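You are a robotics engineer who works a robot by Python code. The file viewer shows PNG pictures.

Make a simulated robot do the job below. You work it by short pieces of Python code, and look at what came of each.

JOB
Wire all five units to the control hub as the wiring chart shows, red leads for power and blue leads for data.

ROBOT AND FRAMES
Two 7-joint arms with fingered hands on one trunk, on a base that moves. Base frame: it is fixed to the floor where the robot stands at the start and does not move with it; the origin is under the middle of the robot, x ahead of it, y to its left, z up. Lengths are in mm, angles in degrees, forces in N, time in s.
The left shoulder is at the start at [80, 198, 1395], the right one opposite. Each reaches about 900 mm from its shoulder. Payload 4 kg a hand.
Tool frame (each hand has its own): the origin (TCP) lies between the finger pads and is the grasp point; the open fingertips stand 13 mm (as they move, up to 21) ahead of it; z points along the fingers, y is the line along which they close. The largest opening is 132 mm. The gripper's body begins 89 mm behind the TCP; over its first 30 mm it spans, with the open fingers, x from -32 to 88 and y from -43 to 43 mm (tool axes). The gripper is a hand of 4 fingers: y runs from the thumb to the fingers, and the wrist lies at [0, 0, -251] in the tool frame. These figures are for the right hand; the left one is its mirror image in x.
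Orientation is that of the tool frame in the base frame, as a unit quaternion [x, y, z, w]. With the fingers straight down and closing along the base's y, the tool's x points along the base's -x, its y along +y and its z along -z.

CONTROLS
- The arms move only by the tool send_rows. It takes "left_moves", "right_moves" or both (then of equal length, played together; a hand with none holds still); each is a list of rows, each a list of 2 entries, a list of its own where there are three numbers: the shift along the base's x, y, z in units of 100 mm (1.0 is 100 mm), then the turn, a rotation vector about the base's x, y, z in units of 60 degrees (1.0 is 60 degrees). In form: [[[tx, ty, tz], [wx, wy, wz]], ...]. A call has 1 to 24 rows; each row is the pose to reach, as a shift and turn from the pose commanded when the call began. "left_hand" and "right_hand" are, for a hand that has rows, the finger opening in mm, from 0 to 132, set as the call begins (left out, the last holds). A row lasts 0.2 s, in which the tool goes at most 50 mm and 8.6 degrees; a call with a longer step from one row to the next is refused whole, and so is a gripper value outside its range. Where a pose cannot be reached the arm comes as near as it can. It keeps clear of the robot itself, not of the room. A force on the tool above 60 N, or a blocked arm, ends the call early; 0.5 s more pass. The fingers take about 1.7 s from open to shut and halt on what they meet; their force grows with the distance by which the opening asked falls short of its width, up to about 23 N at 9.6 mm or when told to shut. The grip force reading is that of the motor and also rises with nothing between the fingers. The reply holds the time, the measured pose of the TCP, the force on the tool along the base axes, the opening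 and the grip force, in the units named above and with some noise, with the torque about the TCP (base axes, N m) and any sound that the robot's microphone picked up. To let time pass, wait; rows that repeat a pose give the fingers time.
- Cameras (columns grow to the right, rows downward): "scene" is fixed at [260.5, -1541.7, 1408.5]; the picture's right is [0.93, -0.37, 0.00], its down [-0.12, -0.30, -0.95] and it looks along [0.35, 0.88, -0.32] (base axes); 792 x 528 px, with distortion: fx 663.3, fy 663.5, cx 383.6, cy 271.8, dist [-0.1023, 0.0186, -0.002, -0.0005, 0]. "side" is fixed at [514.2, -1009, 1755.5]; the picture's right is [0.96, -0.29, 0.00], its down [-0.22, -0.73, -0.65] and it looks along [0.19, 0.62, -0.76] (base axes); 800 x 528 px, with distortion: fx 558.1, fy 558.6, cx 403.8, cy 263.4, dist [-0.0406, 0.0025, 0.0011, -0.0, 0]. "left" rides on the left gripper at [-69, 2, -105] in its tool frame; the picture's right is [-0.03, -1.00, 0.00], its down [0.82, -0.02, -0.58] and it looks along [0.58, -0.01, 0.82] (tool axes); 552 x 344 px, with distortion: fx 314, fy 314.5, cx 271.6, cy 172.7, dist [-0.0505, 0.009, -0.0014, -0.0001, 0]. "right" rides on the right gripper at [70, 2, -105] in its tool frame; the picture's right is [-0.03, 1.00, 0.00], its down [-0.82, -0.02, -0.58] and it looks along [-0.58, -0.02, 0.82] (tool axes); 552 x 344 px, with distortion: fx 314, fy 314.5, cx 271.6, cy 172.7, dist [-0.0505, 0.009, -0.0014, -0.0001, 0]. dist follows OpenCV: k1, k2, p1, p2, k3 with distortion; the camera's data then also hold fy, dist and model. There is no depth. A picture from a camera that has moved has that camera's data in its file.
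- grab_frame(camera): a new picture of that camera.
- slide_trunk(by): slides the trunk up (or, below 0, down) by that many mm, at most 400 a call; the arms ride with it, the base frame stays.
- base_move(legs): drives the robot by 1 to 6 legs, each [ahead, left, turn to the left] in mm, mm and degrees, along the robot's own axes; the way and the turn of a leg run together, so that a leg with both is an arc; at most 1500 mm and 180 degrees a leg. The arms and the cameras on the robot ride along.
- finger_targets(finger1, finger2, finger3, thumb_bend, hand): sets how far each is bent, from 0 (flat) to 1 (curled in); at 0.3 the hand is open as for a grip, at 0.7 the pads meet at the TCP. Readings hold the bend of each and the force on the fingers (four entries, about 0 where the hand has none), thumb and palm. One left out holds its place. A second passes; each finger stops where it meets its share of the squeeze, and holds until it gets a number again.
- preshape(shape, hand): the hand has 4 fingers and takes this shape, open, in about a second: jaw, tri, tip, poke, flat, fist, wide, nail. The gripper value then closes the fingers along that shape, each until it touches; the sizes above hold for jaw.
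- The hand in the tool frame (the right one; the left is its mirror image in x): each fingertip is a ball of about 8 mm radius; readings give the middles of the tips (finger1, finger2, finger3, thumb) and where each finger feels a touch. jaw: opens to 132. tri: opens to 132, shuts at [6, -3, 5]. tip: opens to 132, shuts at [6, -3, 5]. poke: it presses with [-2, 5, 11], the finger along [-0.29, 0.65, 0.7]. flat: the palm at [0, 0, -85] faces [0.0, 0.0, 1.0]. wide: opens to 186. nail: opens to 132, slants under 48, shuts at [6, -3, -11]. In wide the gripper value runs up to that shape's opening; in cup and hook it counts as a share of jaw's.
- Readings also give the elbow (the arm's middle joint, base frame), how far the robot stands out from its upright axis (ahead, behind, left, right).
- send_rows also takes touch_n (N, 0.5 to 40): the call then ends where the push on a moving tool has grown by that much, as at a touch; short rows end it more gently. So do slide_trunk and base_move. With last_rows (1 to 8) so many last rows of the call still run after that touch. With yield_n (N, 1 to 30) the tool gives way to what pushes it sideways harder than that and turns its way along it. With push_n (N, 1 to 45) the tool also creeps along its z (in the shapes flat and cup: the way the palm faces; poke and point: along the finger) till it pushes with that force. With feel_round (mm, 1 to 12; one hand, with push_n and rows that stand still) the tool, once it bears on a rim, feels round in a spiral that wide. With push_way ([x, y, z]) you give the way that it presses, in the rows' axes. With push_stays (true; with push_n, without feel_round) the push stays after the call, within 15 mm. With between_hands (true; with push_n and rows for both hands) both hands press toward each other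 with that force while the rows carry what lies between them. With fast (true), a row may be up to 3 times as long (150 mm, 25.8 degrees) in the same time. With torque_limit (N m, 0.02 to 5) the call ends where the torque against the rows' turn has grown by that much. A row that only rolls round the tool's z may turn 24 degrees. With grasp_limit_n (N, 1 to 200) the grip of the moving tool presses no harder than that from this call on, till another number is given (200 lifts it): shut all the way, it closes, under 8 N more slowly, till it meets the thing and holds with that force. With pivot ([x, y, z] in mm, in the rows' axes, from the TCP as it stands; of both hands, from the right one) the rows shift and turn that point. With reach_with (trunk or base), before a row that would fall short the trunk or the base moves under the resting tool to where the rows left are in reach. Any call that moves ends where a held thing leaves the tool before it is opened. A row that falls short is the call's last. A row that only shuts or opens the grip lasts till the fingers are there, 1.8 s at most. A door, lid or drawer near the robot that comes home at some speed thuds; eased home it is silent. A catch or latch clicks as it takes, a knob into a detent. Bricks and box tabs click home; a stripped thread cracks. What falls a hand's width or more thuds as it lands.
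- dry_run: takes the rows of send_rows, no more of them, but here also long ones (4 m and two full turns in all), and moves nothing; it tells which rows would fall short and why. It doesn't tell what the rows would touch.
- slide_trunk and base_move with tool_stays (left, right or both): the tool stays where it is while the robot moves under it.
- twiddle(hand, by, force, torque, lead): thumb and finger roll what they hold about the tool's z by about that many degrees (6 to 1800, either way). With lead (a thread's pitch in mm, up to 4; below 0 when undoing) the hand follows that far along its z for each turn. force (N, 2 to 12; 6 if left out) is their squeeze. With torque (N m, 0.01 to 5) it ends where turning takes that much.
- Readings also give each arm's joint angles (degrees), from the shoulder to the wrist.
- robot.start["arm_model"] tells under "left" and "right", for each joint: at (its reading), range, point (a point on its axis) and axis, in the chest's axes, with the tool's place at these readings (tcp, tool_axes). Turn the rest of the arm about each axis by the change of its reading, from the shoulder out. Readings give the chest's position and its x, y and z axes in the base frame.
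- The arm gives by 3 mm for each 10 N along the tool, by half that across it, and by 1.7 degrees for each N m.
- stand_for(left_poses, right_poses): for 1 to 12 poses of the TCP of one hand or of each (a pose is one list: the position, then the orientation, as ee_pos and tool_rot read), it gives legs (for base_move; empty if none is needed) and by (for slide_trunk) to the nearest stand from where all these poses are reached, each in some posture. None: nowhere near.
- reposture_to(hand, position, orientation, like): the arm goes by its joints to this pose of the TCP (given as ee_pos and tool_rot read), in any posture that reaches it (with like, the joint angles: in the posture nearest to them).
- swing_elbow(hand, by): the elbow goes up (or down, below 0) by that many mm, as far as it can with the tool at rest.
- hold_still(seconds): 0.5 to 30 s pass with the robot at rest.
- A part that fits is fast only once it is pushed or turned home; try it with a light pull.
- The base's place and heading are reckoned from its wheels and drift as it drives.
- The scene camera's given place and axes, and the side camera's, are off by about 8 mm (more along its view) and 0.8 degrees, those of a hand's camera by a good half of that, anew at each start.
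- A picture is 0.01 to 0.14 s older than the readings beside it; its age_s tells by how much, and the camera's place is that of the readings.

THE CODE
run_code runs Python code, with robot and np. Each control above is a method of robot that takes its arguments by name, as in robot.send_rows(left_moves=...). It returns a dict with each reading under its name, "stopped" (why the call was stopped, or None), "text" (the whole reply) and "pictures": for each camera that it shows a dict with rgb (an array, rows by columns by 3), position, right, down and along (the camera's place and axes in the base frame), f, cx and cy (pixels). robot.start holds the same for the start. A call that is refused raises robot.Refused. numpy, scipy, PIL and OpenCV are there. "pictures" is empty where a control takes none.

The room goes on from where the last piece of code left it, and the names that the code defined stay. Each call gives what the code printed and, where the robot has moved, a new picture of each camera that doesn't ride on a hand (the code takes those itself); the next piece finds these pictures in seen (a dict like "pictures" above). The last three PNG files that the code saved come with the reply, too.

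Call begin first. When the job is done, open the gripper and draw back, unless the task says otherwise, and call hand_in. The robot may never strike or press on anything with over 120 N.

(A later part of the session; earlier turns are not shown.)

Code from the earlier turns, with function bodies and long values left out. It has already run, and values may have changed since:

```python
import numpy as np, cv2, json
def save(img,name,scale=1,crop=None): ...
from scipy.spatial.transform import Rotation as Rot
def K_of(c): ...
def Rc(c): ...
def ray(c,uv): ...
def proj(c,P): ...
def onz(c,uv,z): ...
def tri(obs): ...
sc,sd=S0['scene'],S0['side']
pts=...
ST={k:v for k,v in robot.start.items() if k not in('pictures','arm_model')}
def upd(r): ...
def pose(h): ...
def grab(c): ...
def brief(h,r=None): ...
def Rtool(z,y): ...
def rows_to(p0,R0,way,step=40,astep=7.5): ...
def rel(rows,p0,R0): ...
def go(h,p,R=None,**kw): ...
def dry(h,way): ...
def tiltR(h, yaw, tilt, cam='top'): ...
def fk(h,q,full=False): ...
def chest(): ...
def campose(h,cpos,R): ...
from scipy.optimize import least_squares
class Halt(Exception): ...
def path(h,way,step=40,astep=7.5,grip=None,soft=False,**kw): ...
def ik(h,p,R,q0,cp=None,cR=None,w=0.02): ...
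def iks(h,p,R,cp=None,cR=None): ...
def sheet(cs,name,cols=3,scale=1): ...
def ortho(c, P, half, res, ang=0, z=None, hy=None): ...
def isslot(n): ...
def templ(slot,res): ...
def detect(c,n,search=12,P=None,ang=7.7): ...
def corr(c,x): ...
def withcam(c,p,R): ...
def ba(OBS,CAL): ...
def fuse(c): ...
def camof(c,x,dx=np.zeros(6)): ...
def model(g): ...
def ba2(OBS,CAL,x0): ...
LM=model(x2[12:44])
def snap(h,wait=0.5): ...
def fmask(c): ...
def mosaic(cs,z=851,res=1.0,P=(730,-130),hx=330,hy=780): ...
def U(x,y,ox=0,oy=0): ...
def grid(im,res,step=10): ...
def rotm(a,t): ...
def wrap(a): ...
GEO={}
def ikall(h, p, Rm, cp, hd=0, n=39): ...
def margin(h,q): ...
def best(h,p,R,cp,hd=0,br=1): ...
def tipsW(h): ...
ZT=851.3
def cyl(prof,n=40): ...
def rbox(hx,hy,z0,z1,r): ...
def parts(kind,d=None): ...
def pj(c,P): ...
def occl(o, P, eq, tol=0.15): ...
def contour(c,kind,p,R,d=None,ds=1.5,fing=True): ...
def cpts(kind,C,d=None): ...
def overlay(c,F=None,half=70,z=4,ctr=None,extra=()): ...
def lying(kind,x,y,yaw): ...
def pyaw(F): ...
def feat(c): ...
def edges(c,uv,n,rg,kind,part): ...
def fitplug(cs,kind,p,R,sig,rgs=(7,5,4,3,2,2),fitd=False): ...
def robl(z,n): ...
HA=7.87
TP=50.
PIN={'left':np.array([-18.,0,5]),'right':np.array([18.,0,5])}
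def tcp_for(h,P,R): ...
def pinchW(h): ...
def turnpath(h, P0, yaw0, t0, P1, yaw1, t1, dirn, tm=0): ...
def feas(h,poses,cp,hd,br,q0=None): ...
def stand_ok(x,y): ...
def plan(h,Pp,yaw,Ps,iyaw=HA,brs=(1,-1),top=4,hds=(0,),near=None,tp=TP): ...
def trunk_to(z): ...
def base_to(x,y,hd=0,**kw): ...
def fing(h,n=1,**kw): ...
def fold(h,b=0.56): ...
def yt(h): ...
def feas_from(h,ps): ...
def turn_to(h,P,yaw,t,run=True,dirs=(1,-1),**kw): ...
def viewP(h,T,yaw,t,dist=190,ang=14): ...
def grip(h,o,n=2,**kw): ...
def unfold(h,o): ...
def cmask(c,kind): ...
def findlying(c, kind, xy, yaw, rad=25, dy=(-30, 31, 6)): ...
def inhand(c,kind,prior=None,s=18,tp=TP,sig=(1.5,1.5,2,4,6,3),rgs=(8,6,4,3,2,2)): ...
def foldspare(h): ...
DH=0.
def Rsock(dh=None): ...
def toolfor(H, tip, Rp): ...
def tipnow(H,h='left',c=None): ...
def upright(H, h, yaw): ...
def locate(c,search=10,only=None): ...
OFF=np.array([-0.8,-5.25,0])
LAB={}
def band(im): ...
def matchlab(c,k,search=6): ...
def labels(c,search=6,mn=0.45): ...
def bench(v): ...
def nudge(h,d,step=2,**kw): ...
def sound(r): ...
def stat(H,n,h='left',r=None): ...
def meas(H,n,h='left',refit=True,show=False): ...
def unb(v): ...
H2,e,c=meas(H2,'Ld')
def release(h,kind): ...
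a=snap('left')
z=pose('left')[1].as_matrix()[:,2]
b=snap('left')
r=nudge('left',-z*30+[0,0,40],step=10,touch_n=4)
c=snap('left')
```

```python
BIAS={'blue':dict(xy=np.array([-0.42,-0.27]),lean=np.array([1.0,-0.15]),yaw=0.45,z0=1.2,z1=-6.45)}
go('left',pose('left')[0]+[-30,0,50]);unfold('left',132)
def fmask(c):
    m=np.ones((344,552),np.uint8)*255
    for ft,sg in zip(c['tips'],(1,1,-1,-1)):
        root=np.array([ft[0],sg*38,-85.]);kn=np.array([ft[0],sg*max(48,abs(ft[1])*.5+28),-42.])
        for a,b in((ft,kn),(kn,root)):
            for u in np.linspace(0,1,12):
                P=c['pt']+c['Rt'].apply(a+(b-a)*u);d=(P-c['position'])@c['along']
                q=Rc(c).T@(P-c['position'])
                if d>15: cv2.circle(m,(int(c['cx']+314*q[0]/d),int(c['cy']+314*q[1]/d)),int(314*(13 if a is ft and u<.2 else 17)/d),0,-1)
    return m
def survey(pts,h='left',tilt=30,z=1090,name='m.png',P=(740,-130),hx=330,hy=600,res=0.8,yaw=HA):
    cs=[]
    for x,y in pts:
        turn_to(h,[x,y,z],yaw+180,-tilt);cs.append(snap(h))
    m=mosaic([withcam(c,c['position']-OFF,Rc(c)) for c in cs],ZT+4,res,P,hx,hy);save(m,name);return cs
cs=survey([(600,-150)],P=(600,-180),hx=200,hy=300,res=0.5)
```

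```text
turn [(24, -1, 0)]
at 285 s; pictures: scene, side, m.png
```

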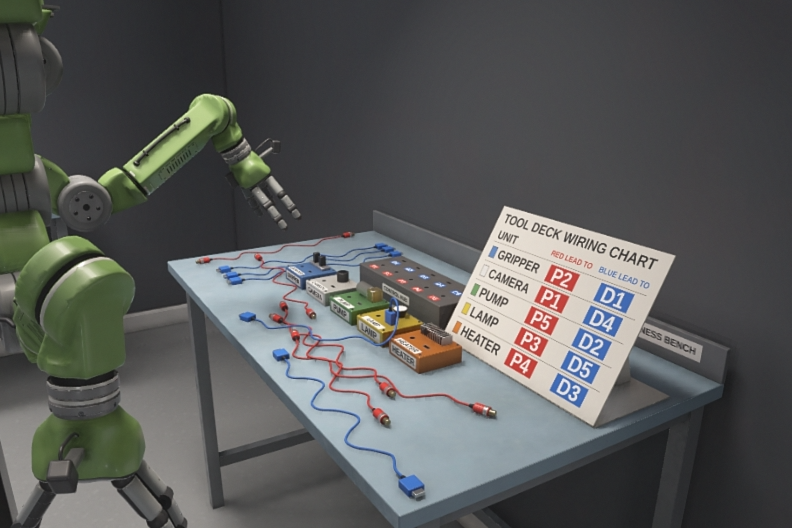

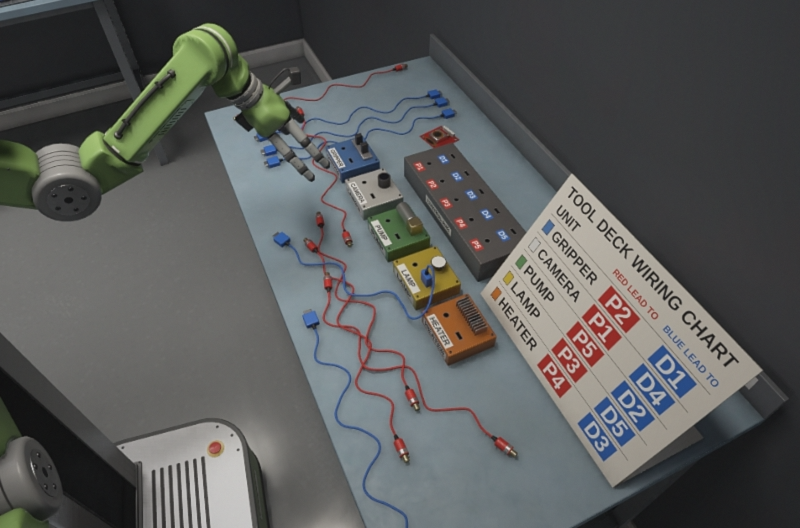

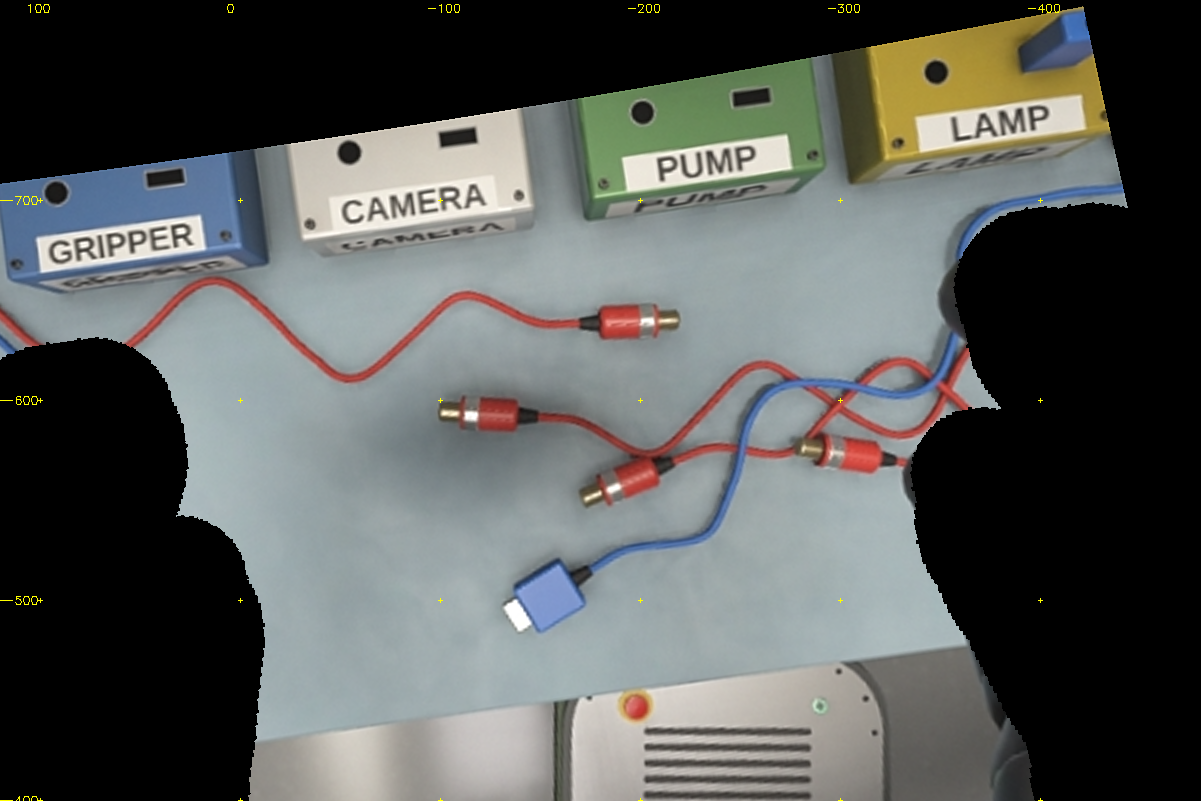

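```python
def pnp(c,obs):
    R0=Rc(c);p0=np.array(c['position'])
    def mk(x): return withcam(c,p0+x[:3],Rot.from_rotvec(np.radians(x[3:])).as_matrix()@R0)
    f=lambda x:np.r_[(pj(mk(x),np.array([o[0] for o in obs]))-np.array([o[1] for o in obs])).ravel()/.6,x[:3]/15,x[3:]/1.]
    s=least_squares(f,np.zeros(6));print(s.x,np.abs(s.fun[:-6]).max()*.6);return mk(s.x)
cs_=lambda x,y:(190+(x+.5)/3-.5,30+(y+.5)/3-.5)
cc_=lambda x,y:(170+(x+.5)/3-.5,200+(y+.5)/3-.5)
obs=[(LM[n],cs_(*uv)) for n,uv in dict(P1=(717,401),P2=(756,453),P3=(799,509),P4=(843,569),P5=(891,632),D1=(789,379),D3=(873,484),D5=(969,604),Gp=(460,355),Gd=(482,391),Cp=(522,457),Up=(594,572),Lp=(675,704),Ld=(709,757),Hp=(768,855),Hd=(807,916)).items()]
SD=pnp(sd,obs+[([779,-717,859.],(504,446)),([950,428,859.],(400,67))])
obs=[(LM[n],cc_(*uv)) for n,uv in dict(Gp=(389,199),Gd=(420,212),Cp=(461,241),Up=(537,290),Lp=(625,347),Ld=(661,371),Hp=(727,413),Hd=(770,440),P5=(824,288),P3=(720,237)).items()]
SC=pnp(sc,obs+[([779,-717,859.],(484,410)),([950,428,859.],(348,235)),([583,-860,858.],(412,485))])
for k in('chart TL','chart TR','chart BR'): print(k,*tri([(SC,pts[k][0]),(SD,pts[k][1])]))
print('chart BL',onz(SD,(481,294),ZT))
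def sidemap(name='m.png',P=(740,-200),hx=340,hy=700,res=1.0,z=ZT+6):
    c=dict(SD);c['rgb']=grab('side')['rgb'];c['tips']=np.zeros((0,3));save(mosaic([c],z,res,P,hx,hy),name)
res=plan('left',[505,-160,860],120,LM['D5'],brs=(-1,),tp=53,top=6)
```

```text
[  2.02   1.55 -11.22  -0.27  -0.08  -0.34] 0.9479404387818704
[-3.38  4.53 -9.47  0.75 -0.8  -0.78] 1.373385938342949
chart TL [1006.84 -394.31 1112.16] [0.39, 0.39]
chart TR [1059.29 -810.78 1116.11] [2.12, 2.12]
chart BR [ 917.25 -827.06  852.65] [0.3, 0.3]
chart BL [ 861.84 -414.48  851.3 ]
left br -1 cands 30 [(29.6, 30, 200, -780, 1380, 0, -1, 1), (26.0, 26, 200, -780, 1420, 0, -1, 1), (25.2, 37, 200, -710, 1380, 0, -1, 1), (22.0, 32, 200, -640, 1420, 0, -1, 1), (20.4, 41, 200, -780, 1330, 0, -1, 1), (18.8, 27, 150, -640, 1380, 0, -1, 1)]
at 285 s; pictures: none, as the robot has not moved
```

```python
def look(h,kind,xy,yaw,t=10,dist=200,op=None,vyaw=None):
    op=op or (42 if kind=='blue' else 32);vyaw=yaw if vyaw is None else vyaw
    if ST[h+'_shape']!='jaw' or abs(ST[h+'_opening']-op)>3: grip(h,op)
    T=np.array([xy[0],xy[1],858.])+OFF;P=viewP(h,T,vyaw,t,dist);P0=pinchW(h)
    if np.linalg.norm(P[:2]-P0[:2])>40 or abs(wrap(yt(h)[0]-vyaw))>20: turn_to(h,[P[0],P[1],max(P[2],1010)],vyaw,t)
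    turn_to(h,P,vyaw,t);c=snap(h);F=findlying(c,kind,T[:2],yaw);F['c']=c
    if F['score']<.55 or F['good']<.55:
        save(c,'l.png',1.5);save(overlay(c,F),'o.png');raise Halt('poor fit')
    return F
def grasp(h,F,s,tp=TP,fold=True,lift=25):
    kind=F['kind'];yaw=pyaw(F);G=F['p']+F['R'].apply([0,0,-s]);G[2]=ZT+8.2;R=tiltR(h,yaw,tp,'low')
    turn_to(h,G+[0,0,50],yaw,tp);r=go(h,tcp_for(h,G+[0,0,14],R),R,step=8,touch_n=4,soft=True)
    c=snap(h);F2=fitplug([c],kind,F['p'],F['R'],[1,2,1,2,1,.5]);print('pre',F2['p']-F['p'],round(pyaw(F2),1),F2['rms'],F2['good'])
    ims=[overlay(F['c'],F,60,3),overlay(c,F2,60,3)]
    if r['stopped'] or F2['good']<.45 or np.linalg.norm(F2['p']-F['p'])>3.5:
        save(c,'l.png',1.5);save(np.hstack(ims),'o.png');raise Halt('pre-grasp doubt '+str(r['stopped']))
    yaw+=wrap(pyaw(F2)-yaw)/2;lat=F['R'].as_matrix()[:,1];G=G+lat*((F2['p']-F['p'])@lat);G[2]=ZT+8.0;R=tiltR(h,yaw,tp,'low')
    r=go(h,tcp_for(h,G,R),R,step=3,touch_n=3,soft=True);print('down',bool(r['stopped']),pinchW(h)-G,ST[h+'_finger forces'])
    if pinchW(h)[2]-G[2]>2.2:
        save(snap(h),'l.png',1.5);raise Halt('held up')
    if pinchW(h)[2]-G[2]>.6 and not r['stopped']: nudge(h,[0,0,-(pinchW(h)[2]-G[2])])
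    grip(h,0,3);upd(robot.hold_still(seconds=0.6));print('grip',ST[h+'_fingertips'][0],ST[h+'_fingertips'][3],ST[h+'_finger forces'])
    if ST[h+'_finger forces'][0]<12: save(snap(h),'l.png',1.5);raise Halt('no grip')
    go(h,pose(h)[0]+[0,0,lift],step=8)
    if fold: foldspare(h)
    c=snap(h);H=inhand(c,kind,s=s-(1.9 if kind=='blue' else 0),tp=tp);ims.append(overlay(c,H,60,3));save(np.hstack(ims),'o.png');return H
def foldspare(h):
    fing(h,1,finger3=0.52);fing(h,1,finger2=1.0);upd(robot.hold_still(seconds=1.5));fing(h,2,finger3=0.88);fing(h,1,finger3=0.88,finger2=1.0);print('fold',ST[h+'_fingertips'][2],ST[h+'_finger forces'])
trunk_to(1390);base_to(195,-710)
F=look('left','blue',(502,-155),120)
H=grasp('left',F,20.5,53)
```

```text
base [204.3, -712.2, 0.4] chest [208.0, -714.6, 1394.1]
turn [(8, -68, -25), (4, -68, 0), (-1, 292, 0)]
turn [(21, 0, 0)]
lying [ 498.   -151.84  858.69] 121.5 score 0.93 0.3 0.79
turn [(28, 2, 0)]
pre [-0.27 -1.19 -1.34] 121.4 0.13 0.92
down False [ 1.99 -0.75 -0.31] [0.4, 0.1, 0.1, 0.0, 0.0, 0.1]
grip [-18.3, 17.6, 5.1] [-18.2, -18.7, 4.1] [9.0, 0.0, 0.0, 0.0, 9.0, 0.0]
Traceback (most recent call last):
  File "code45", line 32, in <module>
    H=grasp('left',F,20.5,53)
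  File "code45", line 24, in grasp
    if ST[h+'_finger forces'][0]<12: save(snap(h),'l.png',1.5);raise Halt('no grip')
                                                               ^^^^^^^^^^^^^^^^^^^^^
Halt: no grip
at 307 s; pictures: scene, side, l.png
```

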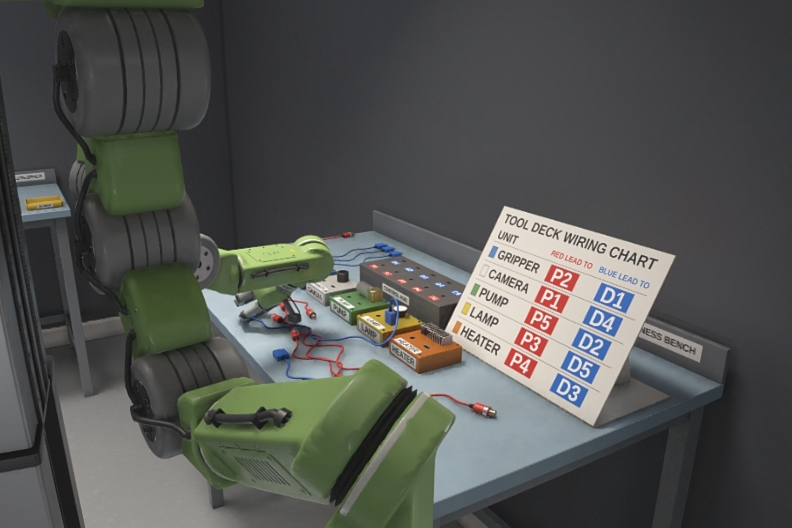

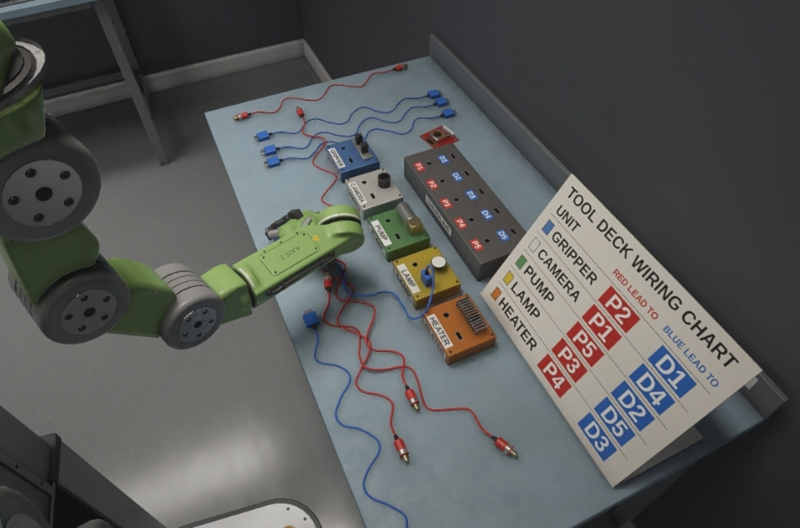

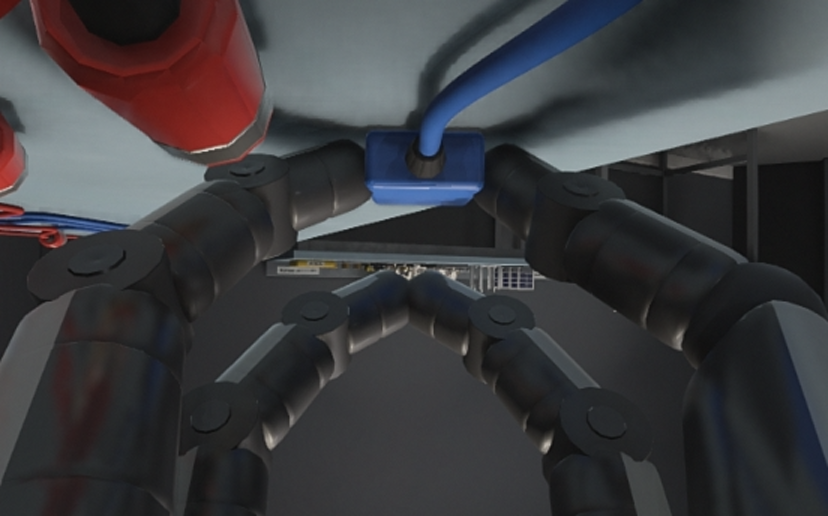

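```python
r=upd(robot.hold_still(seconds=1.5));print([l for l in r['text'].split('\n') if not l.startswith('right')])
c=snap('left');H=inhand(c,'blue',s=20,tp=53);save(overlay(c,H),'o.png')
```

```text
['time: 308.7', 'left_ee_pos: [506.9, -164.7, 876.2]', 'left_tool_rot: [0.439, 0.779, 0.219, -0.391]', 'left_wrist_force: [0.6, -0.1, 0.2]', 'left_mean force: [-0.02, 0.05, -0.02]', 'left_wrist_torque: [0.01, 0.0, -0.02]', 'left_opening: 15.2', 'left_gripper_force: 9.8', 'left_shape: jaw', 'left_bend: [0.65, 0.71, 0.72, 0.62]', 'left_finger forces: [9.1, 0.0, 0.0, 0.0, 9.1, 0.0]', 'left_fingertips: [[-18.3, 17.6, 5.1], [18.3, 7.1, 5.3], [17.8, -3.6, 5.0], [-18.2, -18.7, 4.1]]', 'left_touch: [[-17.9, 12.5, 5.3], -, -, [-17.9, -14.5, 5.0]]', 'left_joint angles: [28.7, -9.7, 33.4, 59.5, -19.4, -106.4, 40.6]', 'left_elbow: [348.1, -479.9, 1099.3]', 'trunk travel left (down, up): [-814.0, 26.0]', 'robot x, y, heading: [204.3, -712.2, 0.4]', 'stands out: [463.0, 275.0, 578.0, 659.0]', 'chest position: [206.4, -712.7, 1405.2]', 'chest axes: [[1.0, 0.003, -0.001], [-0.003, 1.0, 0.0003], [0.001, -0.0003, 1.0]]']
inhand pinch in plug [ -1.87  -1.44 -19.74] ang 35.7 side -0.3 roll -0.1 0.25 0.83 [0.1  0.06 0.41 0.26 0.21 0.17]
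at 309 s; pictures: scene, side, o.png
```

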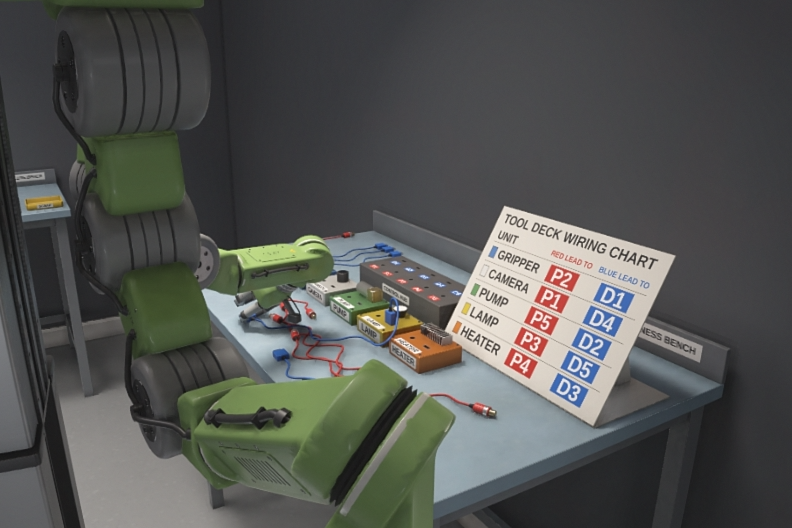

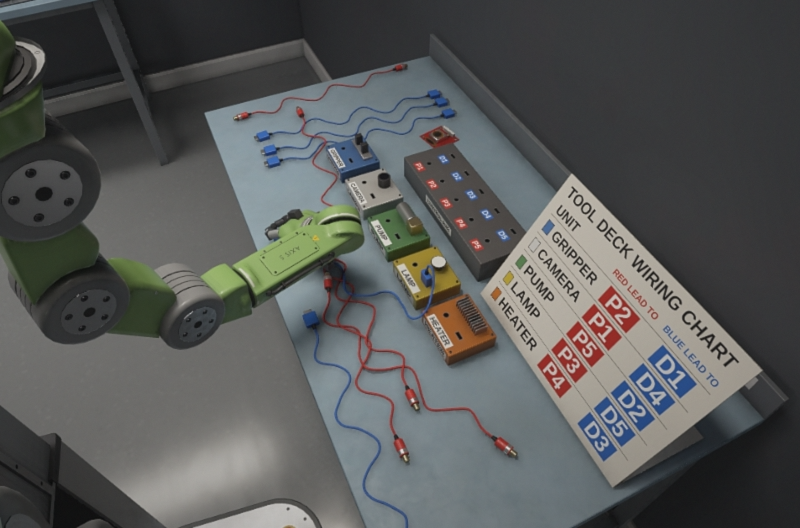

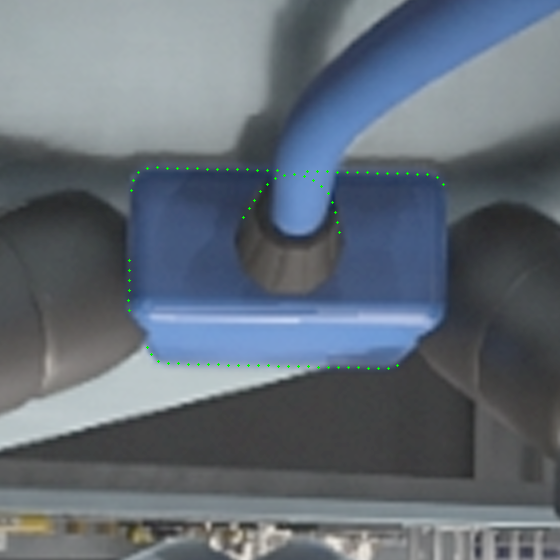

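```python
grip('left',36);upd(robot.hold_still(seconds=0.8))
a=np.radians(121.5);nudge('left',np.array([np.cos(a),np.sin(a),0])*1.0+[0,0,0.4])
r=grip('left',0,3);upd(robot.hold_still(seconds=0.6));print('grip',ST['left_fingertips'],ST['left_finger forces'],ST['left_gripper_force']);print(r['text'][-300:])
```

```text
grip [[-18.6, 17.8, 4.0], [18.7, 6.0, 4.8], [18.0, -4.0, 4.4], [-17.9, -18.4, 4.1]] [19.9, 0.1, 0.0, 0.1, 19.8, 0.1] 22.7
allow a turn about the tool's z of: [210.0, -130.0]
trunk travel left (down, up): [-814.0, 26.0]
robot x, y, heading: [204.3, -712.2, 0.4]
stands out: [462.0, 275.0, 579.0, 659.0]
chest position: [206.3, -712.8, 1405.2]
chest axes: [[1.0, 0.003, -0.001], [-0.003, 1.0, 0.0004], [0.001, -0.0004, 1.0]]
at 315 s; pictures: scene, side
```

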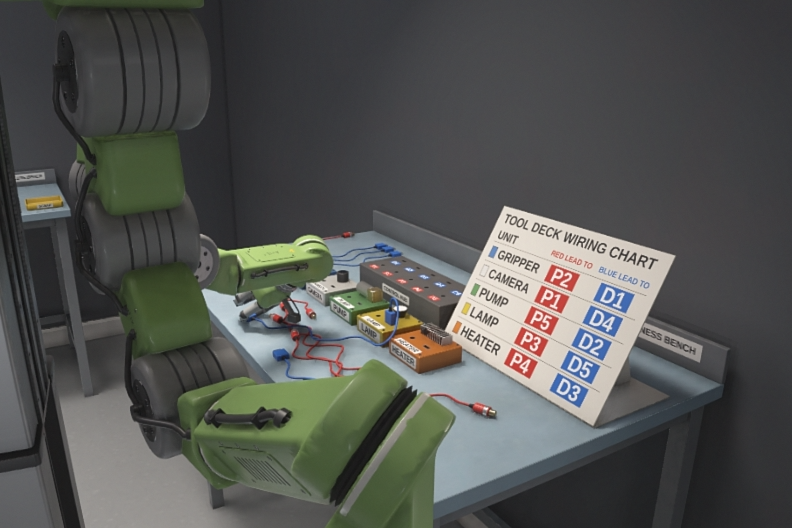

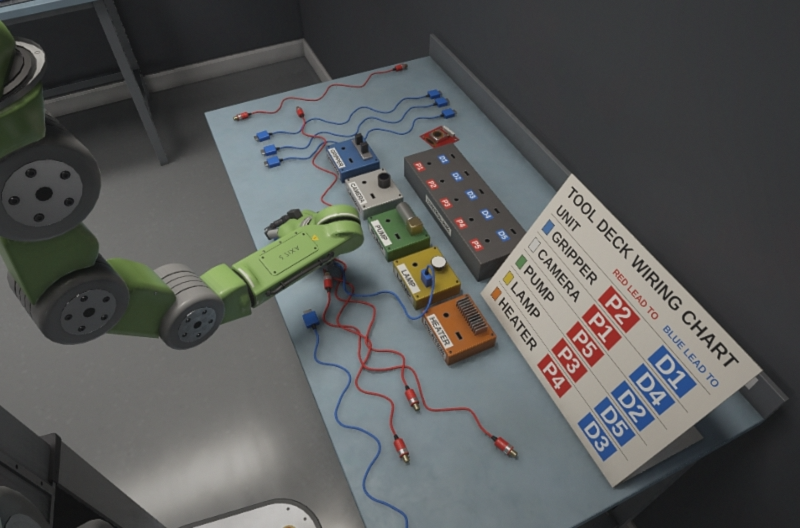

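```python
go('left',pose('left')[0]+[0,0,30],step=8);foldspare('left')
c=snap('left');H=inhand(c,'blue',s=19,tp=53)
turn_to('left',[570,-220,1000],121,15,step=20)
turn_to('left',[760,-280,1100],HA+180,-37,step=20,astep=6)
def reH(H,c): return inhand(c,H['kind'],(H['pl'],H['Rl']),sig=(1,1,1,3,10,3))
go('left',*toolfor(H,LM['D5']+OFF+[-30,15,110],upright(H,'left',HA)),step=15)
c=snap('left');H=reH(H,c);o=locate(c,14);lb=labels(c,14);save(c,'l.png',1.5);print(ST['left_mean force'],ST['left_joint angles'])
```

```text
fold [18.3, 10.0, -16.3] [20.2, 0.1, 0.0, 0.0, 20.3, 0.1]
inhand pinch in plug [ -1.47  -0.75 -16.11] ang 36.0 side -0.9 roll -0.6 0.26 0.87 [0.05 0.06 0.19 0.31 0.13 0.17]
turn [(21, 0, 0)]
turn [(16, 67, -25), (6, 67, 0), (-1, 67, 25)]
inhand pinch in plug [ -1.64  -0.45 -16.53] ang 40.3 side 0.3 roll -0.5 0.35 0.84 [0.05 0.06 0.21 0.29 0.16 0.19]
seen {'D2': [3.2, -10.55], 'P4': [2.67, -10.75]}
labels {'D2': ([3.04, -10.51], 0.89), 'P3': ([2.65, -10.76], 0.63), 'P4': ([2.43, -10.72], 0.83), 'D5': ([2.46, -11.22], 0.54)}
[-0.01, -0.15, -0.28] [19.8, 13.0, 54.7, 35.6, 29.2, -80.5, 100.8]
at 334 s; pictures: scene, side, l.png
```

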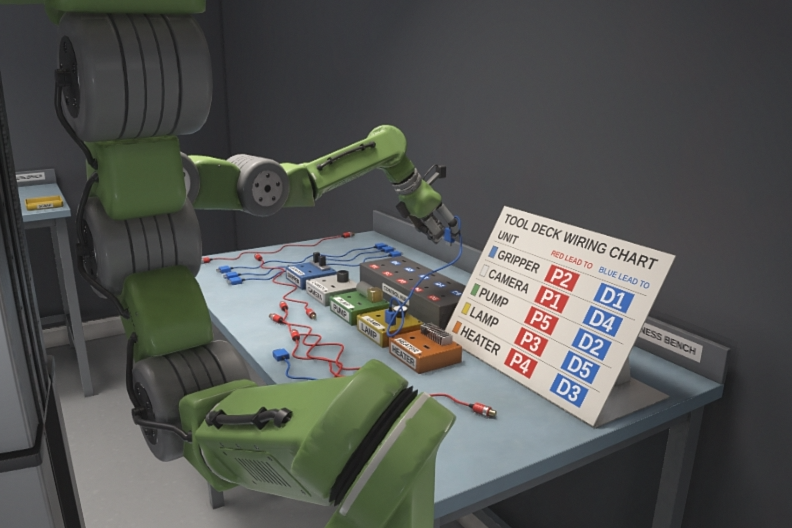

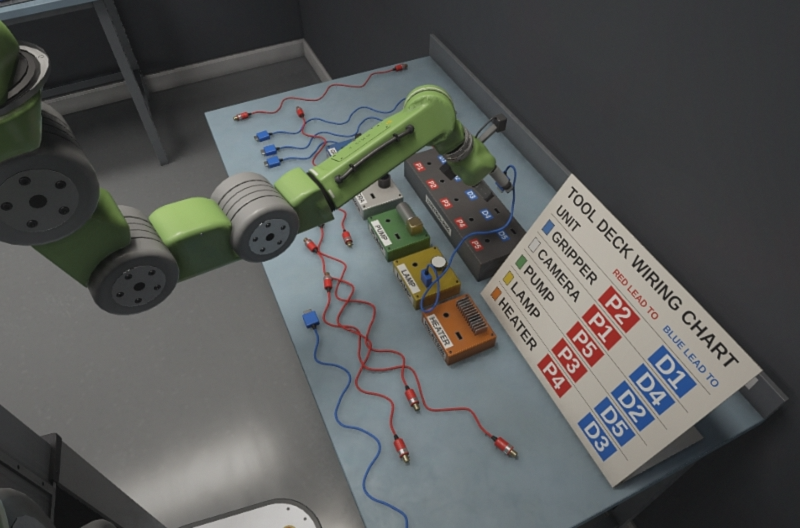

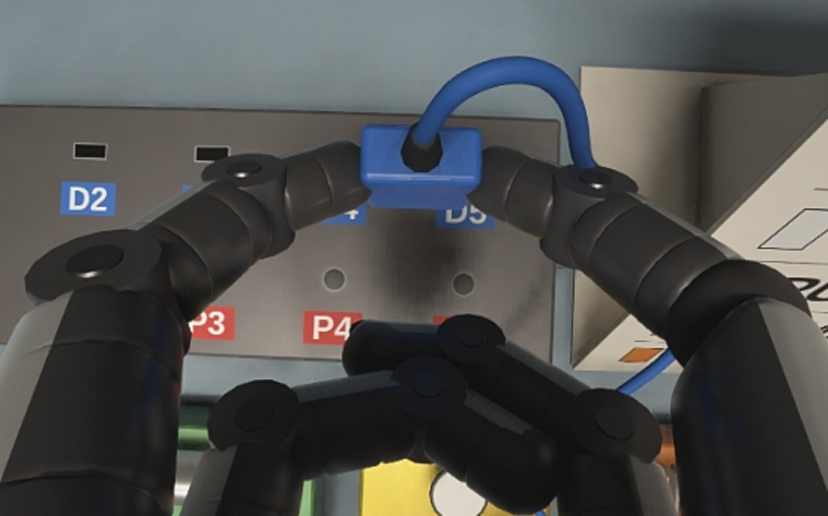

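```python
def setoff(c,n,search=14):
    global OFF,DH
    o=locate(c,search);lb=labels(c,search,0.55)
    P=[LM[k] for k in o]+[LAB[k][0] for k in lb];D=[o[k] for k in o]+[lb[k][0] for k in lb]
    if not P: print('nothing seen');return
    P=np.array(P)[:,:2]-LM[n][:2];D=np.array(D)[:,:2];md=np.median(D,0)
    f=lambda x:np.r_[(x[:2]+np.radians(x[2])*np.c_[-P[:,1],P[:,0]]-D).ravel()/.3,x[2]/.5]
    x=least_squares(f,np.r_[md,0],loss='cauchy').x;OFF=np.array([x[0],x[1],0]);DH=x[2];print('OFF',OFF,'DH',round(DH,2))
def align(H,n,h='left',yaw=None,hs=(25,6),tol=0.7):
    yaw=HA+DH if yaw is None else yaw;B=BIAS[H['kind']];bias=unb([*B['xy'],0])
    for hh in hs:
        r=go(h,*toolfor(H,LM[n]+OFF+bias+[0,0,hh],upright(H,h,yaw)),step=8,touch_n=5,soft=True)
        H,e,c=meas(H,n,h)
        if r['stopped']: save(c,'l.png',1.5);raise Halt('touch on the way down')
    for it in range(4):
        d=e[:2]-B['xy'];Rw=c['Rt']*H['Rl'];lean=np.degrees(np.linalg.norm(Rw.as_matrix()[:2,2]))
        if np.linalg.norm(d)<tol and lean<2.2: break
        p,R=pose(h);Rp=upright(H,h,yaw) if lean>1.5 else R*H['Rl']
        go(h,*toolfor(H,tipnow(H,h)-unb([d[0],d[1],e[2]-hs[-1]]),Rp),step=3);H,e,c=meas(H,n,h)
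    save(c,'l.png',1.5);save(overlay(c,H,60,3),'o.png');return H
setoff(c,'D5')
H=align(H,'D5')
```

```text
seen {'D2': [3.2, -10.55], 'P4': [2.67, -10.75]}
labels {'D2': ([3.04, -10.51], 0.89), 'P3': ([2.65, -10.76], 0.63), 'P4': ([2.43, -10.72], 0.83)}
OFF [  2.45 -10.88   0.  ] DH -0.16
inhand pinch in plug [ -1.68  -0.48 -16.68] ang 40.7 side 0.2 roll -0.4 0.39 0.88 [0.07 0.06 0.21 0.27 0.17 0.19]
  err [ 0.67 -0.85 25.13] lab (array([  1.71, -11.69]), 0.84) lean [-0.51 -0.29] yaw -0.3 F [-0.28 -0.08 -0.59]
inhand pinch in plug [ -1.63  -0.47 -16.67] ang 41.3 side 0.3 roll -0.4 0.48 0.8 [0.07 0.06 0.2  0.31 0.19 0.21]
  err [-0.18  0.54  5.94] lab (array([  1.82, -11.27]), 0.68) lean [-0.54  0.  ] yaw 0.1 F [-0.22  0.11 -0.24]
inhand pinch in plug [ -1.63  -0.49 -16.56] ang 41.1 side 0.2 roll -0.1 0.47 0.8 [0.07 0.06 0.19 0.29 0.17 0.23]
  err [0.16 0.61 6.57] lab (array([  2.65, -11.56]), 0.68) lean [-0.26 -0.07] yaw 0.5 F [-0.5   0.44 -0.3 ]
inhand pinch in plug [ -1.6   -0.47 -16.58] ang 41.3 side 0.4 roll -0.2 0.46 0.82 [0.07 0.06 0.2  0.31 0.18 0.21]
  err [-0.34 -0.16  5.96] lab (array([  1.93, -11.3 ]), 0.71) lean [-0.45  0.08] yaw 0.3 F [-0.13  0.53 -0.32]
at 343 s; pictures: scene, side, l.png, o.png
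```

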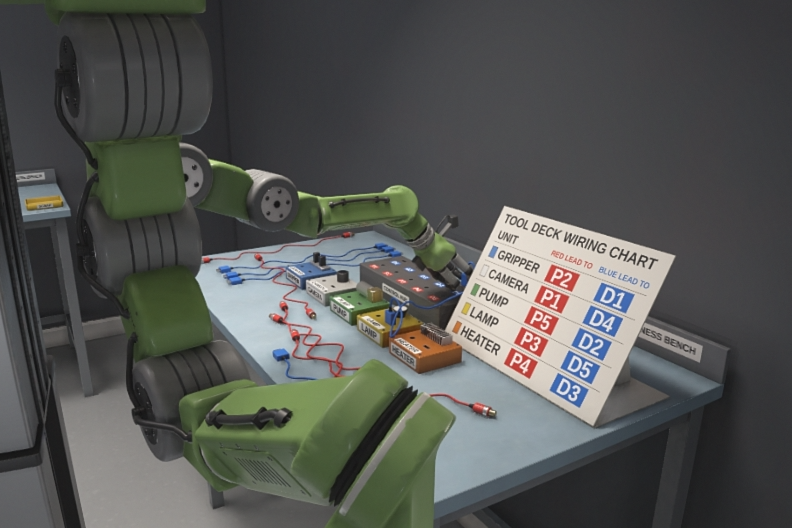

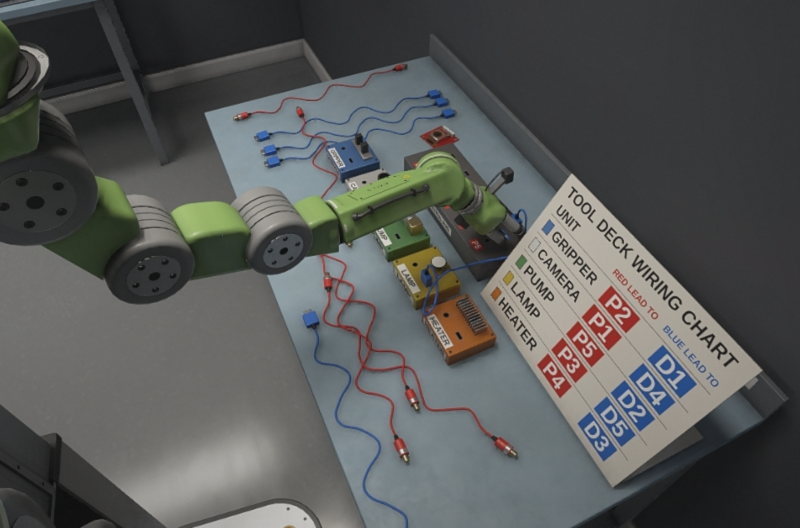

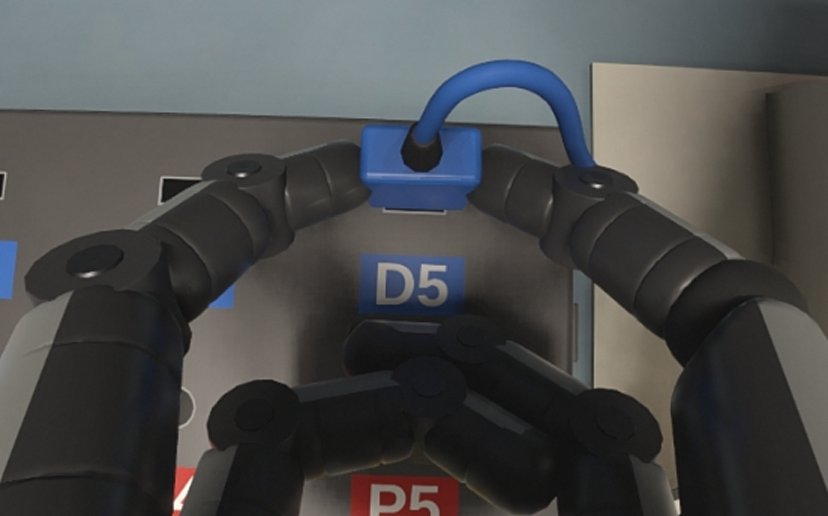

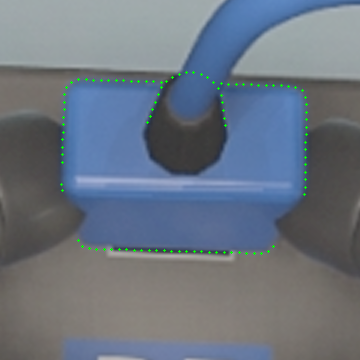

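```python
def meas(H,n,h='left',refit=True):
    import io,contextlib
    c=snap(h,0.6);F=bench(np.array(ST[h+'_mean force']))
    if refit:
        with contextlib.redirect_stdout(io.StringIO()): H=inhand(c,H['kind'],(H['pl'],H['Rl']),sig=(1,1,1,3,6,3),rgs=(5,3,2,2))
    k=n if n in LAB else n[0];m=matchlab(c,k,4);off=m[0] if m and m[1]>.4 else OFF
    e=bench(tipnow(H,c=c)-LM[n]-off);Rw=(c['Rt']*H['Rl']).as_matrix();H['lean']=bench(Rw[:,2])[:2]*57.3;H['F']=F;a=H['Rl'].as_matrix()[:,2]
    print('  err',np.round(e,1),'lab',None if m is None else round(m[1],2),'lean',np.round(H['lean'],1),'yaw',round(bench(Rw[:,1])[0]*57.3,1),'F',np.round(F,1),'s',round(H['Rl'].inv().apply(PIN[h]-H['pl'])[2],1),'ang',round(np.degrees(np.arctan2(abs(a[0]),a[2])),1),'fit',H['good'],'ff',ST[h+'_finger forces'][:5]);return H,e,c
def push(H,n,h='left',fmax=21):
    B=BIAS[H['kind']];snapd=False
    r=nudge(h,[0,0,-7],step=1,touch_n=3);H,e,c=meas(H,n,h)
    for it in range(14):
        if np.linalg.norm(e[:2]-B['xy'])>1.5 or np.abs(H['lean']).max()>8 or H['F'][2]>fmax:
            save(c,'l.png',1.5);save(overlay(c,H,60,3),'o.png');print('NOT HOME');return H,False
        d=np.clip((H['lean']-B['lean']*.5)*.35,-1.5,1.5)*(np.abs(H['lean']-B['lean']*.5)>1) + np.clip(H['F'][:2]*.25,-1,1)*(np.abs(H['F'][:2])>1.5)
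        r=nudge(h,unb([d[0],d[1],-3.5]),step=1);s=sound(r);H,e,c=meas(H,n,h)
        if s: print(s)
        if any('snap' in x or 'click' in x for x in s): snapd=True;break
    if snapd:
        z=e[2];r=nudge(h,[0,0,-2.5],step=1);H,e,c=meas(H,n,h);print('HOME z',round(z,1),round(e[2],1))
    save(overlay(c,H,60,3),'o.png');return H,snapd
def letgo(H,n,h='left',back=True):
    for it in range(4):
        F=H['F']
        if F[2]<-0.8: break
        r=nudge(h,unb([*np.clip(F[:2]*.4,-1.5,1.5),min((F[2]+2)*.75,9)]),step=1.5);H,e,c=meas(H,n,h)
        if sound(r): print(sound(r))
    nudge(h,[0,0,-1]);release(h,H['kind'])
    if back: return retreat(h)
def retreat(h='left'):
    z=pose(h)[1].as_matrix()[:,2]
    r=nudge(h,-z*35+[0,0,5],step=5,touch_n=4);b=snap(h)
    if not r['stopped']: r=nudge(h,-z*30+[0,0,50],step=10,touch_n=4)
    c=snap(h);sheet([b,c],'l.png',2,1.2);print(r['stopped'],sound(r),ST[h+'_mean force'])
    if r['stopped']: raise Halt('caught on retreat')
    return c
H,ok=push(H,'D5')
if ok: c=letgo(H,'D5')
```

```text
err [-0.5 -0.3  1.4] lab 0.7 lean [-0.5 -0.1] yaw 0.1 F [-0.5 -0.1  2.8] s -16.3 ang 41.5 fit 0.91 ff [21.0, 0.0, 0.0, 0.0, 21.1]
  err [-0.5 -0.1  0.2] lab 0.69 lean [-0.3 -0.4] yaw 0.2 F [-0.8 -0.1  4.9] s -16.0 ang 41.5 fit 0.92 ff [21.5, 0.0, 0.0, 0.0, 21.4]
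  err [-0.6  0.   0.2] lab 0.7 lean [-0.3 -0.3] yaw 0.4 F [-1.1  0.4  8. ] s -15.7 ang 41.7 fit 0.9 ff [22.0, 0.1, 0.0, 0.1, 21.8]
  err [-0.5 -0.1 -1.8] lab 0.69 lean [ 0.3 -0.3] yaw 0.4 F [-1.2  0.9 10.4] s -15.4 ang 41.3 fit 0.92 ff [22.8, 0.0, 0.0, 0.0, 22.0]
  err [-0.5 -0.  -6. ] lab 0.71 lean [-0.5 -0.1] yaw 0.6 F [-1.4  0.8 10.2] s -15.5 ang 42.1 fit 0.9 ff [23.0, 0.0, 0.0, 0.0, 22.4]
['heard: snap']
  err [-0.5 -0.1 -6. ] lab 0.72 lean [-0.6 -0.1] yaw 0.6 F [-2.6 -0.3 13.5] s -15.4 ang 42.3 fit 0.92 ff [23.1, 0.0, 0.0, 0.1, 22.7]
HOME z -6.0 -6.0
  err [-0.3 -0.  -5.7] lab 0.76 lean [ 1.7 -0. ] yaw 0.5 F [1.9 0.8 3. ] s -15.9 ang 39.3 fit 0.92 ff [22.0, 0.1, 0.0, 0.1, 21.5]
  err [-0.4  0.  -5. ] lab 0.75 lean [ 0.5 -0.1] yaw 0.1 F [ 0.3 -0.1 -3.5] s -16.7 ang 40.0 fit 0.9 ff [20.4, 0.0, 0.0, 0.0, 20.8]
open [-18.3, 31.0, 5.2] [-17.1, -28.9, -0.1] [0.0, 0.0, 0.1, 0.1, 0.1, 0.0] []
None [] [0.0, -0.02, -0.16]
at 367 s; pictures: scene, side, o.png, l.png
```

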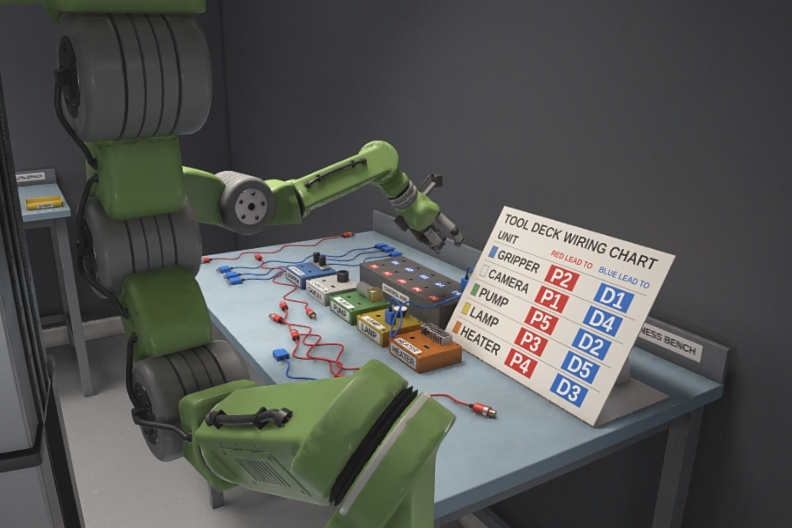

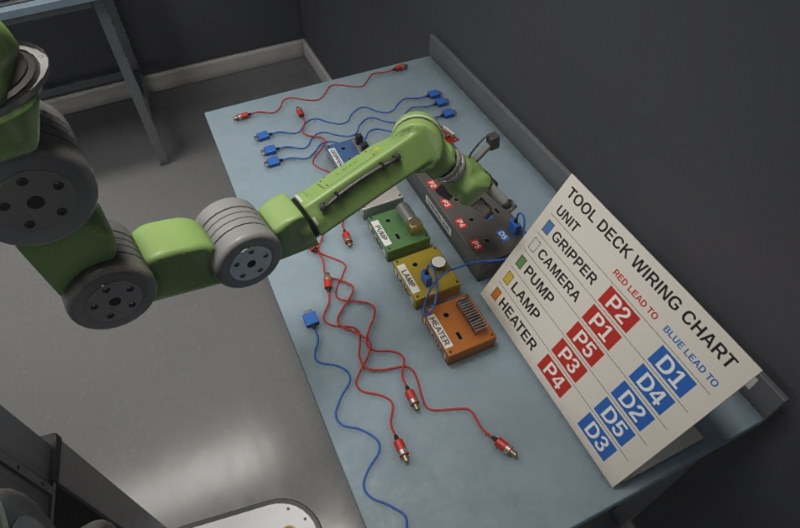

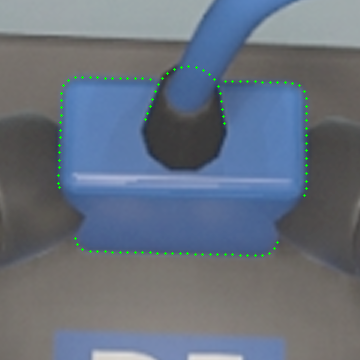

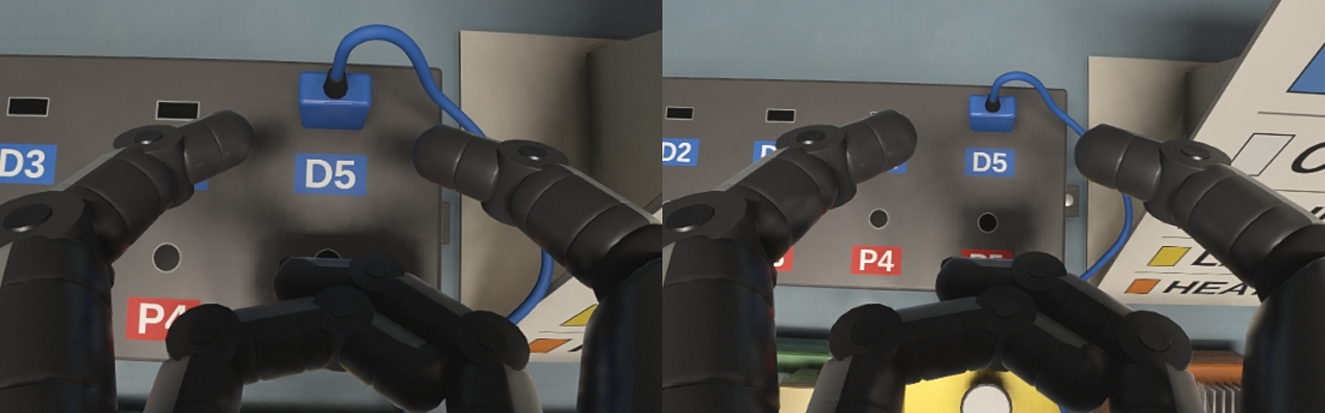

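```python
go('left',pose('left')[0]+[-60,0,60]);unfold('left',132)
cs=survey([(800,-360),(650,-400)],P=(740,-400),hx=280,hy=300,res=0.6)
plan('left',[520,-385,860],95,LM['Hd'],brs=(-1,),top=6);plan('left',[583,-855,860],-85,LM['D3'],brs=(-1,),top=6,tp=52);
```

```text
turn [(37, -1, 0)]
turn [(17, 0, 0)]
left t 380.6 pos [ 675.8 -390.5 1085.9] z [ 0.5   0.07 -0.87] y [-0.13  0.99  0.  ] F [1.1, 0.3, 0.7] open 131.0 ff [0.1, 0.1, 0.1, 0.0, 0.0, 0.0] J [21.9, -40.2, 77.7, 90.6, 49.3, -122.3, 120.8] stop stopped in row 9 (left hand): the arm was blocked (arm near the robot's body); the commanded pose is now the measured one
Traceback (most recent call last):
  File "code51", line 3, in <module>
    cs=survey([(800,-360),(650,-400)],P=(740,-400),hx=280,hy=300,res=0.6)
  File "code43", line 17, in survey
    turn_to(h,[x,y,z],yaw+180,-tilt);cs.append(snap(h))
    ~~~~~~~^^^^^^^^^^^^^^^^^^^^^^^^^
  File "code26", line 31, in turn_to
    if run: return path(h,o[0][4][1:],**kw)
                   ~~~~^^^^^^^^^^^^^^^^^^^^
  File "code8", line 16, in path
    brief(h); raise Halt('STOP '+str(r['stopped']))
              ^^^^^^^^^^^^^^^^^^^^^^^^^^^^^^^^^^^^^
Halt: STOP stopped in row 9 (left hand): the arm was blocked (arm near the robot's body); the commanded pose is now the measured one
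at 381 s; pictures: scene, side
```

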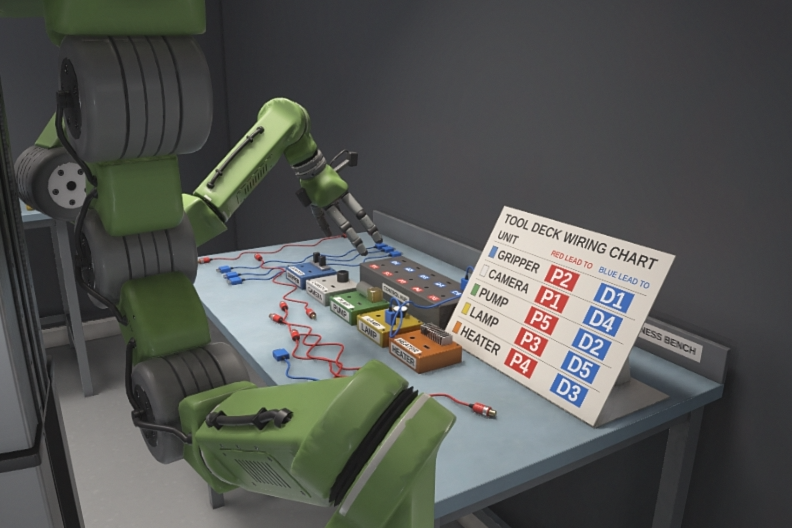

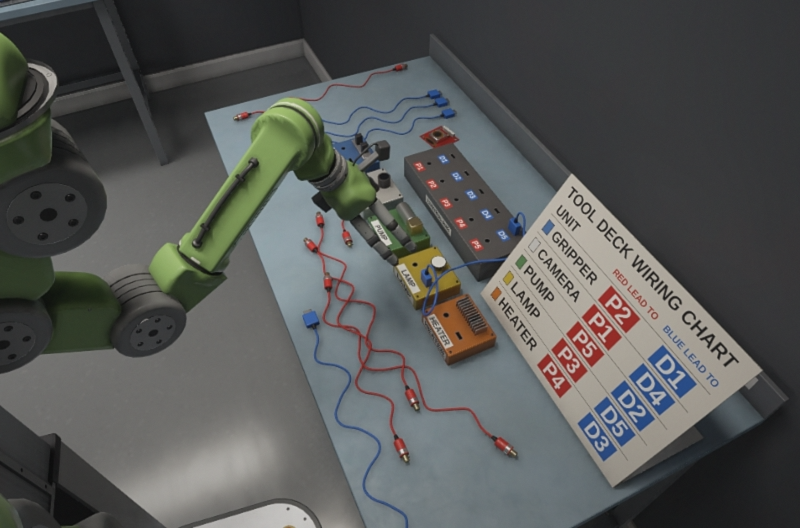

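```python
_ikall0=ikall
def ikall(h,p,Rm,cp,hd=0,n=39):
    q,ez=_ikall0(h,p,Rm,cp,hd,n)
    W=rotm([0,0,1],-np.radians(hd))@(np.array(p)-251.3*Rm[:,2]-cp)-GEO[h]['pt'][1]
    if np.linalg.norm(W)<330 or np.hypot(W[0],W[1])<270: return q[:0],ez[:0]
    return q,ez
def path(h,way,step=40,astep=7.5,grip=None,soft=False,**kw):
    p0,R0=pose(h); rows=rows_to(p0,R0,way,step,astep)
    while rows:
        n=24
        for i,(p,R) in enumerate(rows[:24]):
            if (R*R0.inv()).magnitude()>np.radians(150): n=i;break
        ch,rows=rows[:n],rows[n:]
        a={h+'_moves':rel(ch,p0,R0)}
        if step>5:
            t=robot.dry_run(**a)['text']
            if 'fall short' in t and 'would fall short' in t: brief(h);raise Halt('DRY '+t[:330])
        if grip is not None: a[h+'_hand']=grip; grip=None
        r=upd(robot.send_rows(**a,**kw))
        if r['stopped']:
            if soft: return r
            brief(h); raise Halt('STOP '+str(r['stopped']))
        if sound(r) and not soft: print('SOUND',sound(r))
        p0,R0=ch[-1]
        e=np.linalg.norm(pose(h)[0]-p0); ea=np.degrees((pose(h)[1]*R0.inv()).magnitude())
        if (e>8 or ea>4) and not soft:
            brief(h); print([l for l in r['text'].split('\n') if 'reach' in l or 'short' in l]); raise Halt('short by %.1f mm %.1f deg'%(e,ea))
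    return r
a=snap('left');go('left',pose('left')[0]+[90,0,-10]);b=snap('left')
save(mosaic([withcam(c,c['position']-OFF,Rc(c)) for c in (a,b)],ZT+4,0.6,(720,-400),260,300),'m.png')
plan('left',[520,-385,860],95,LM['Hd'],brs=(-1,),top=6);plan('left',[583,-855,860],-85,LM['D3'],brs=(-1,),top=6,tp=52);
```

```text
left br -1 cands 85 [(30.4, 37, 0, -710, 1420, 0, -1, 1), (27.4, 35, 0, -780, 1420, 0, -1, 1), (26.1, 42, 50, -710, 1420, 0, -1, 1), (25.6, 42, 50, -850, 1380, 0, -1, 1), (25.0, 42, 50, -780, 1380, 0, -1, 1), (22.6, 40, 0, -710, 1380, 0, -1, 1)]
left br -1 cands 38 [(33.3, 33, 200, -500, 1420, 0, -1, 1), (32.4, 35, 200, -570, 1420, 0, -1, 1), (29.1, 29, 150, -570, 1380, 0, -1, 1), (27.1, 44, 200, -500, 1380, 0, -1, 1), (23.9, 42, 250, -500, 1380, 0, -1, 1), (23.6, 26, 200, -710, 1380, 0, -1, 1)]
at 383 s; pictures: scene, side, m.png
```

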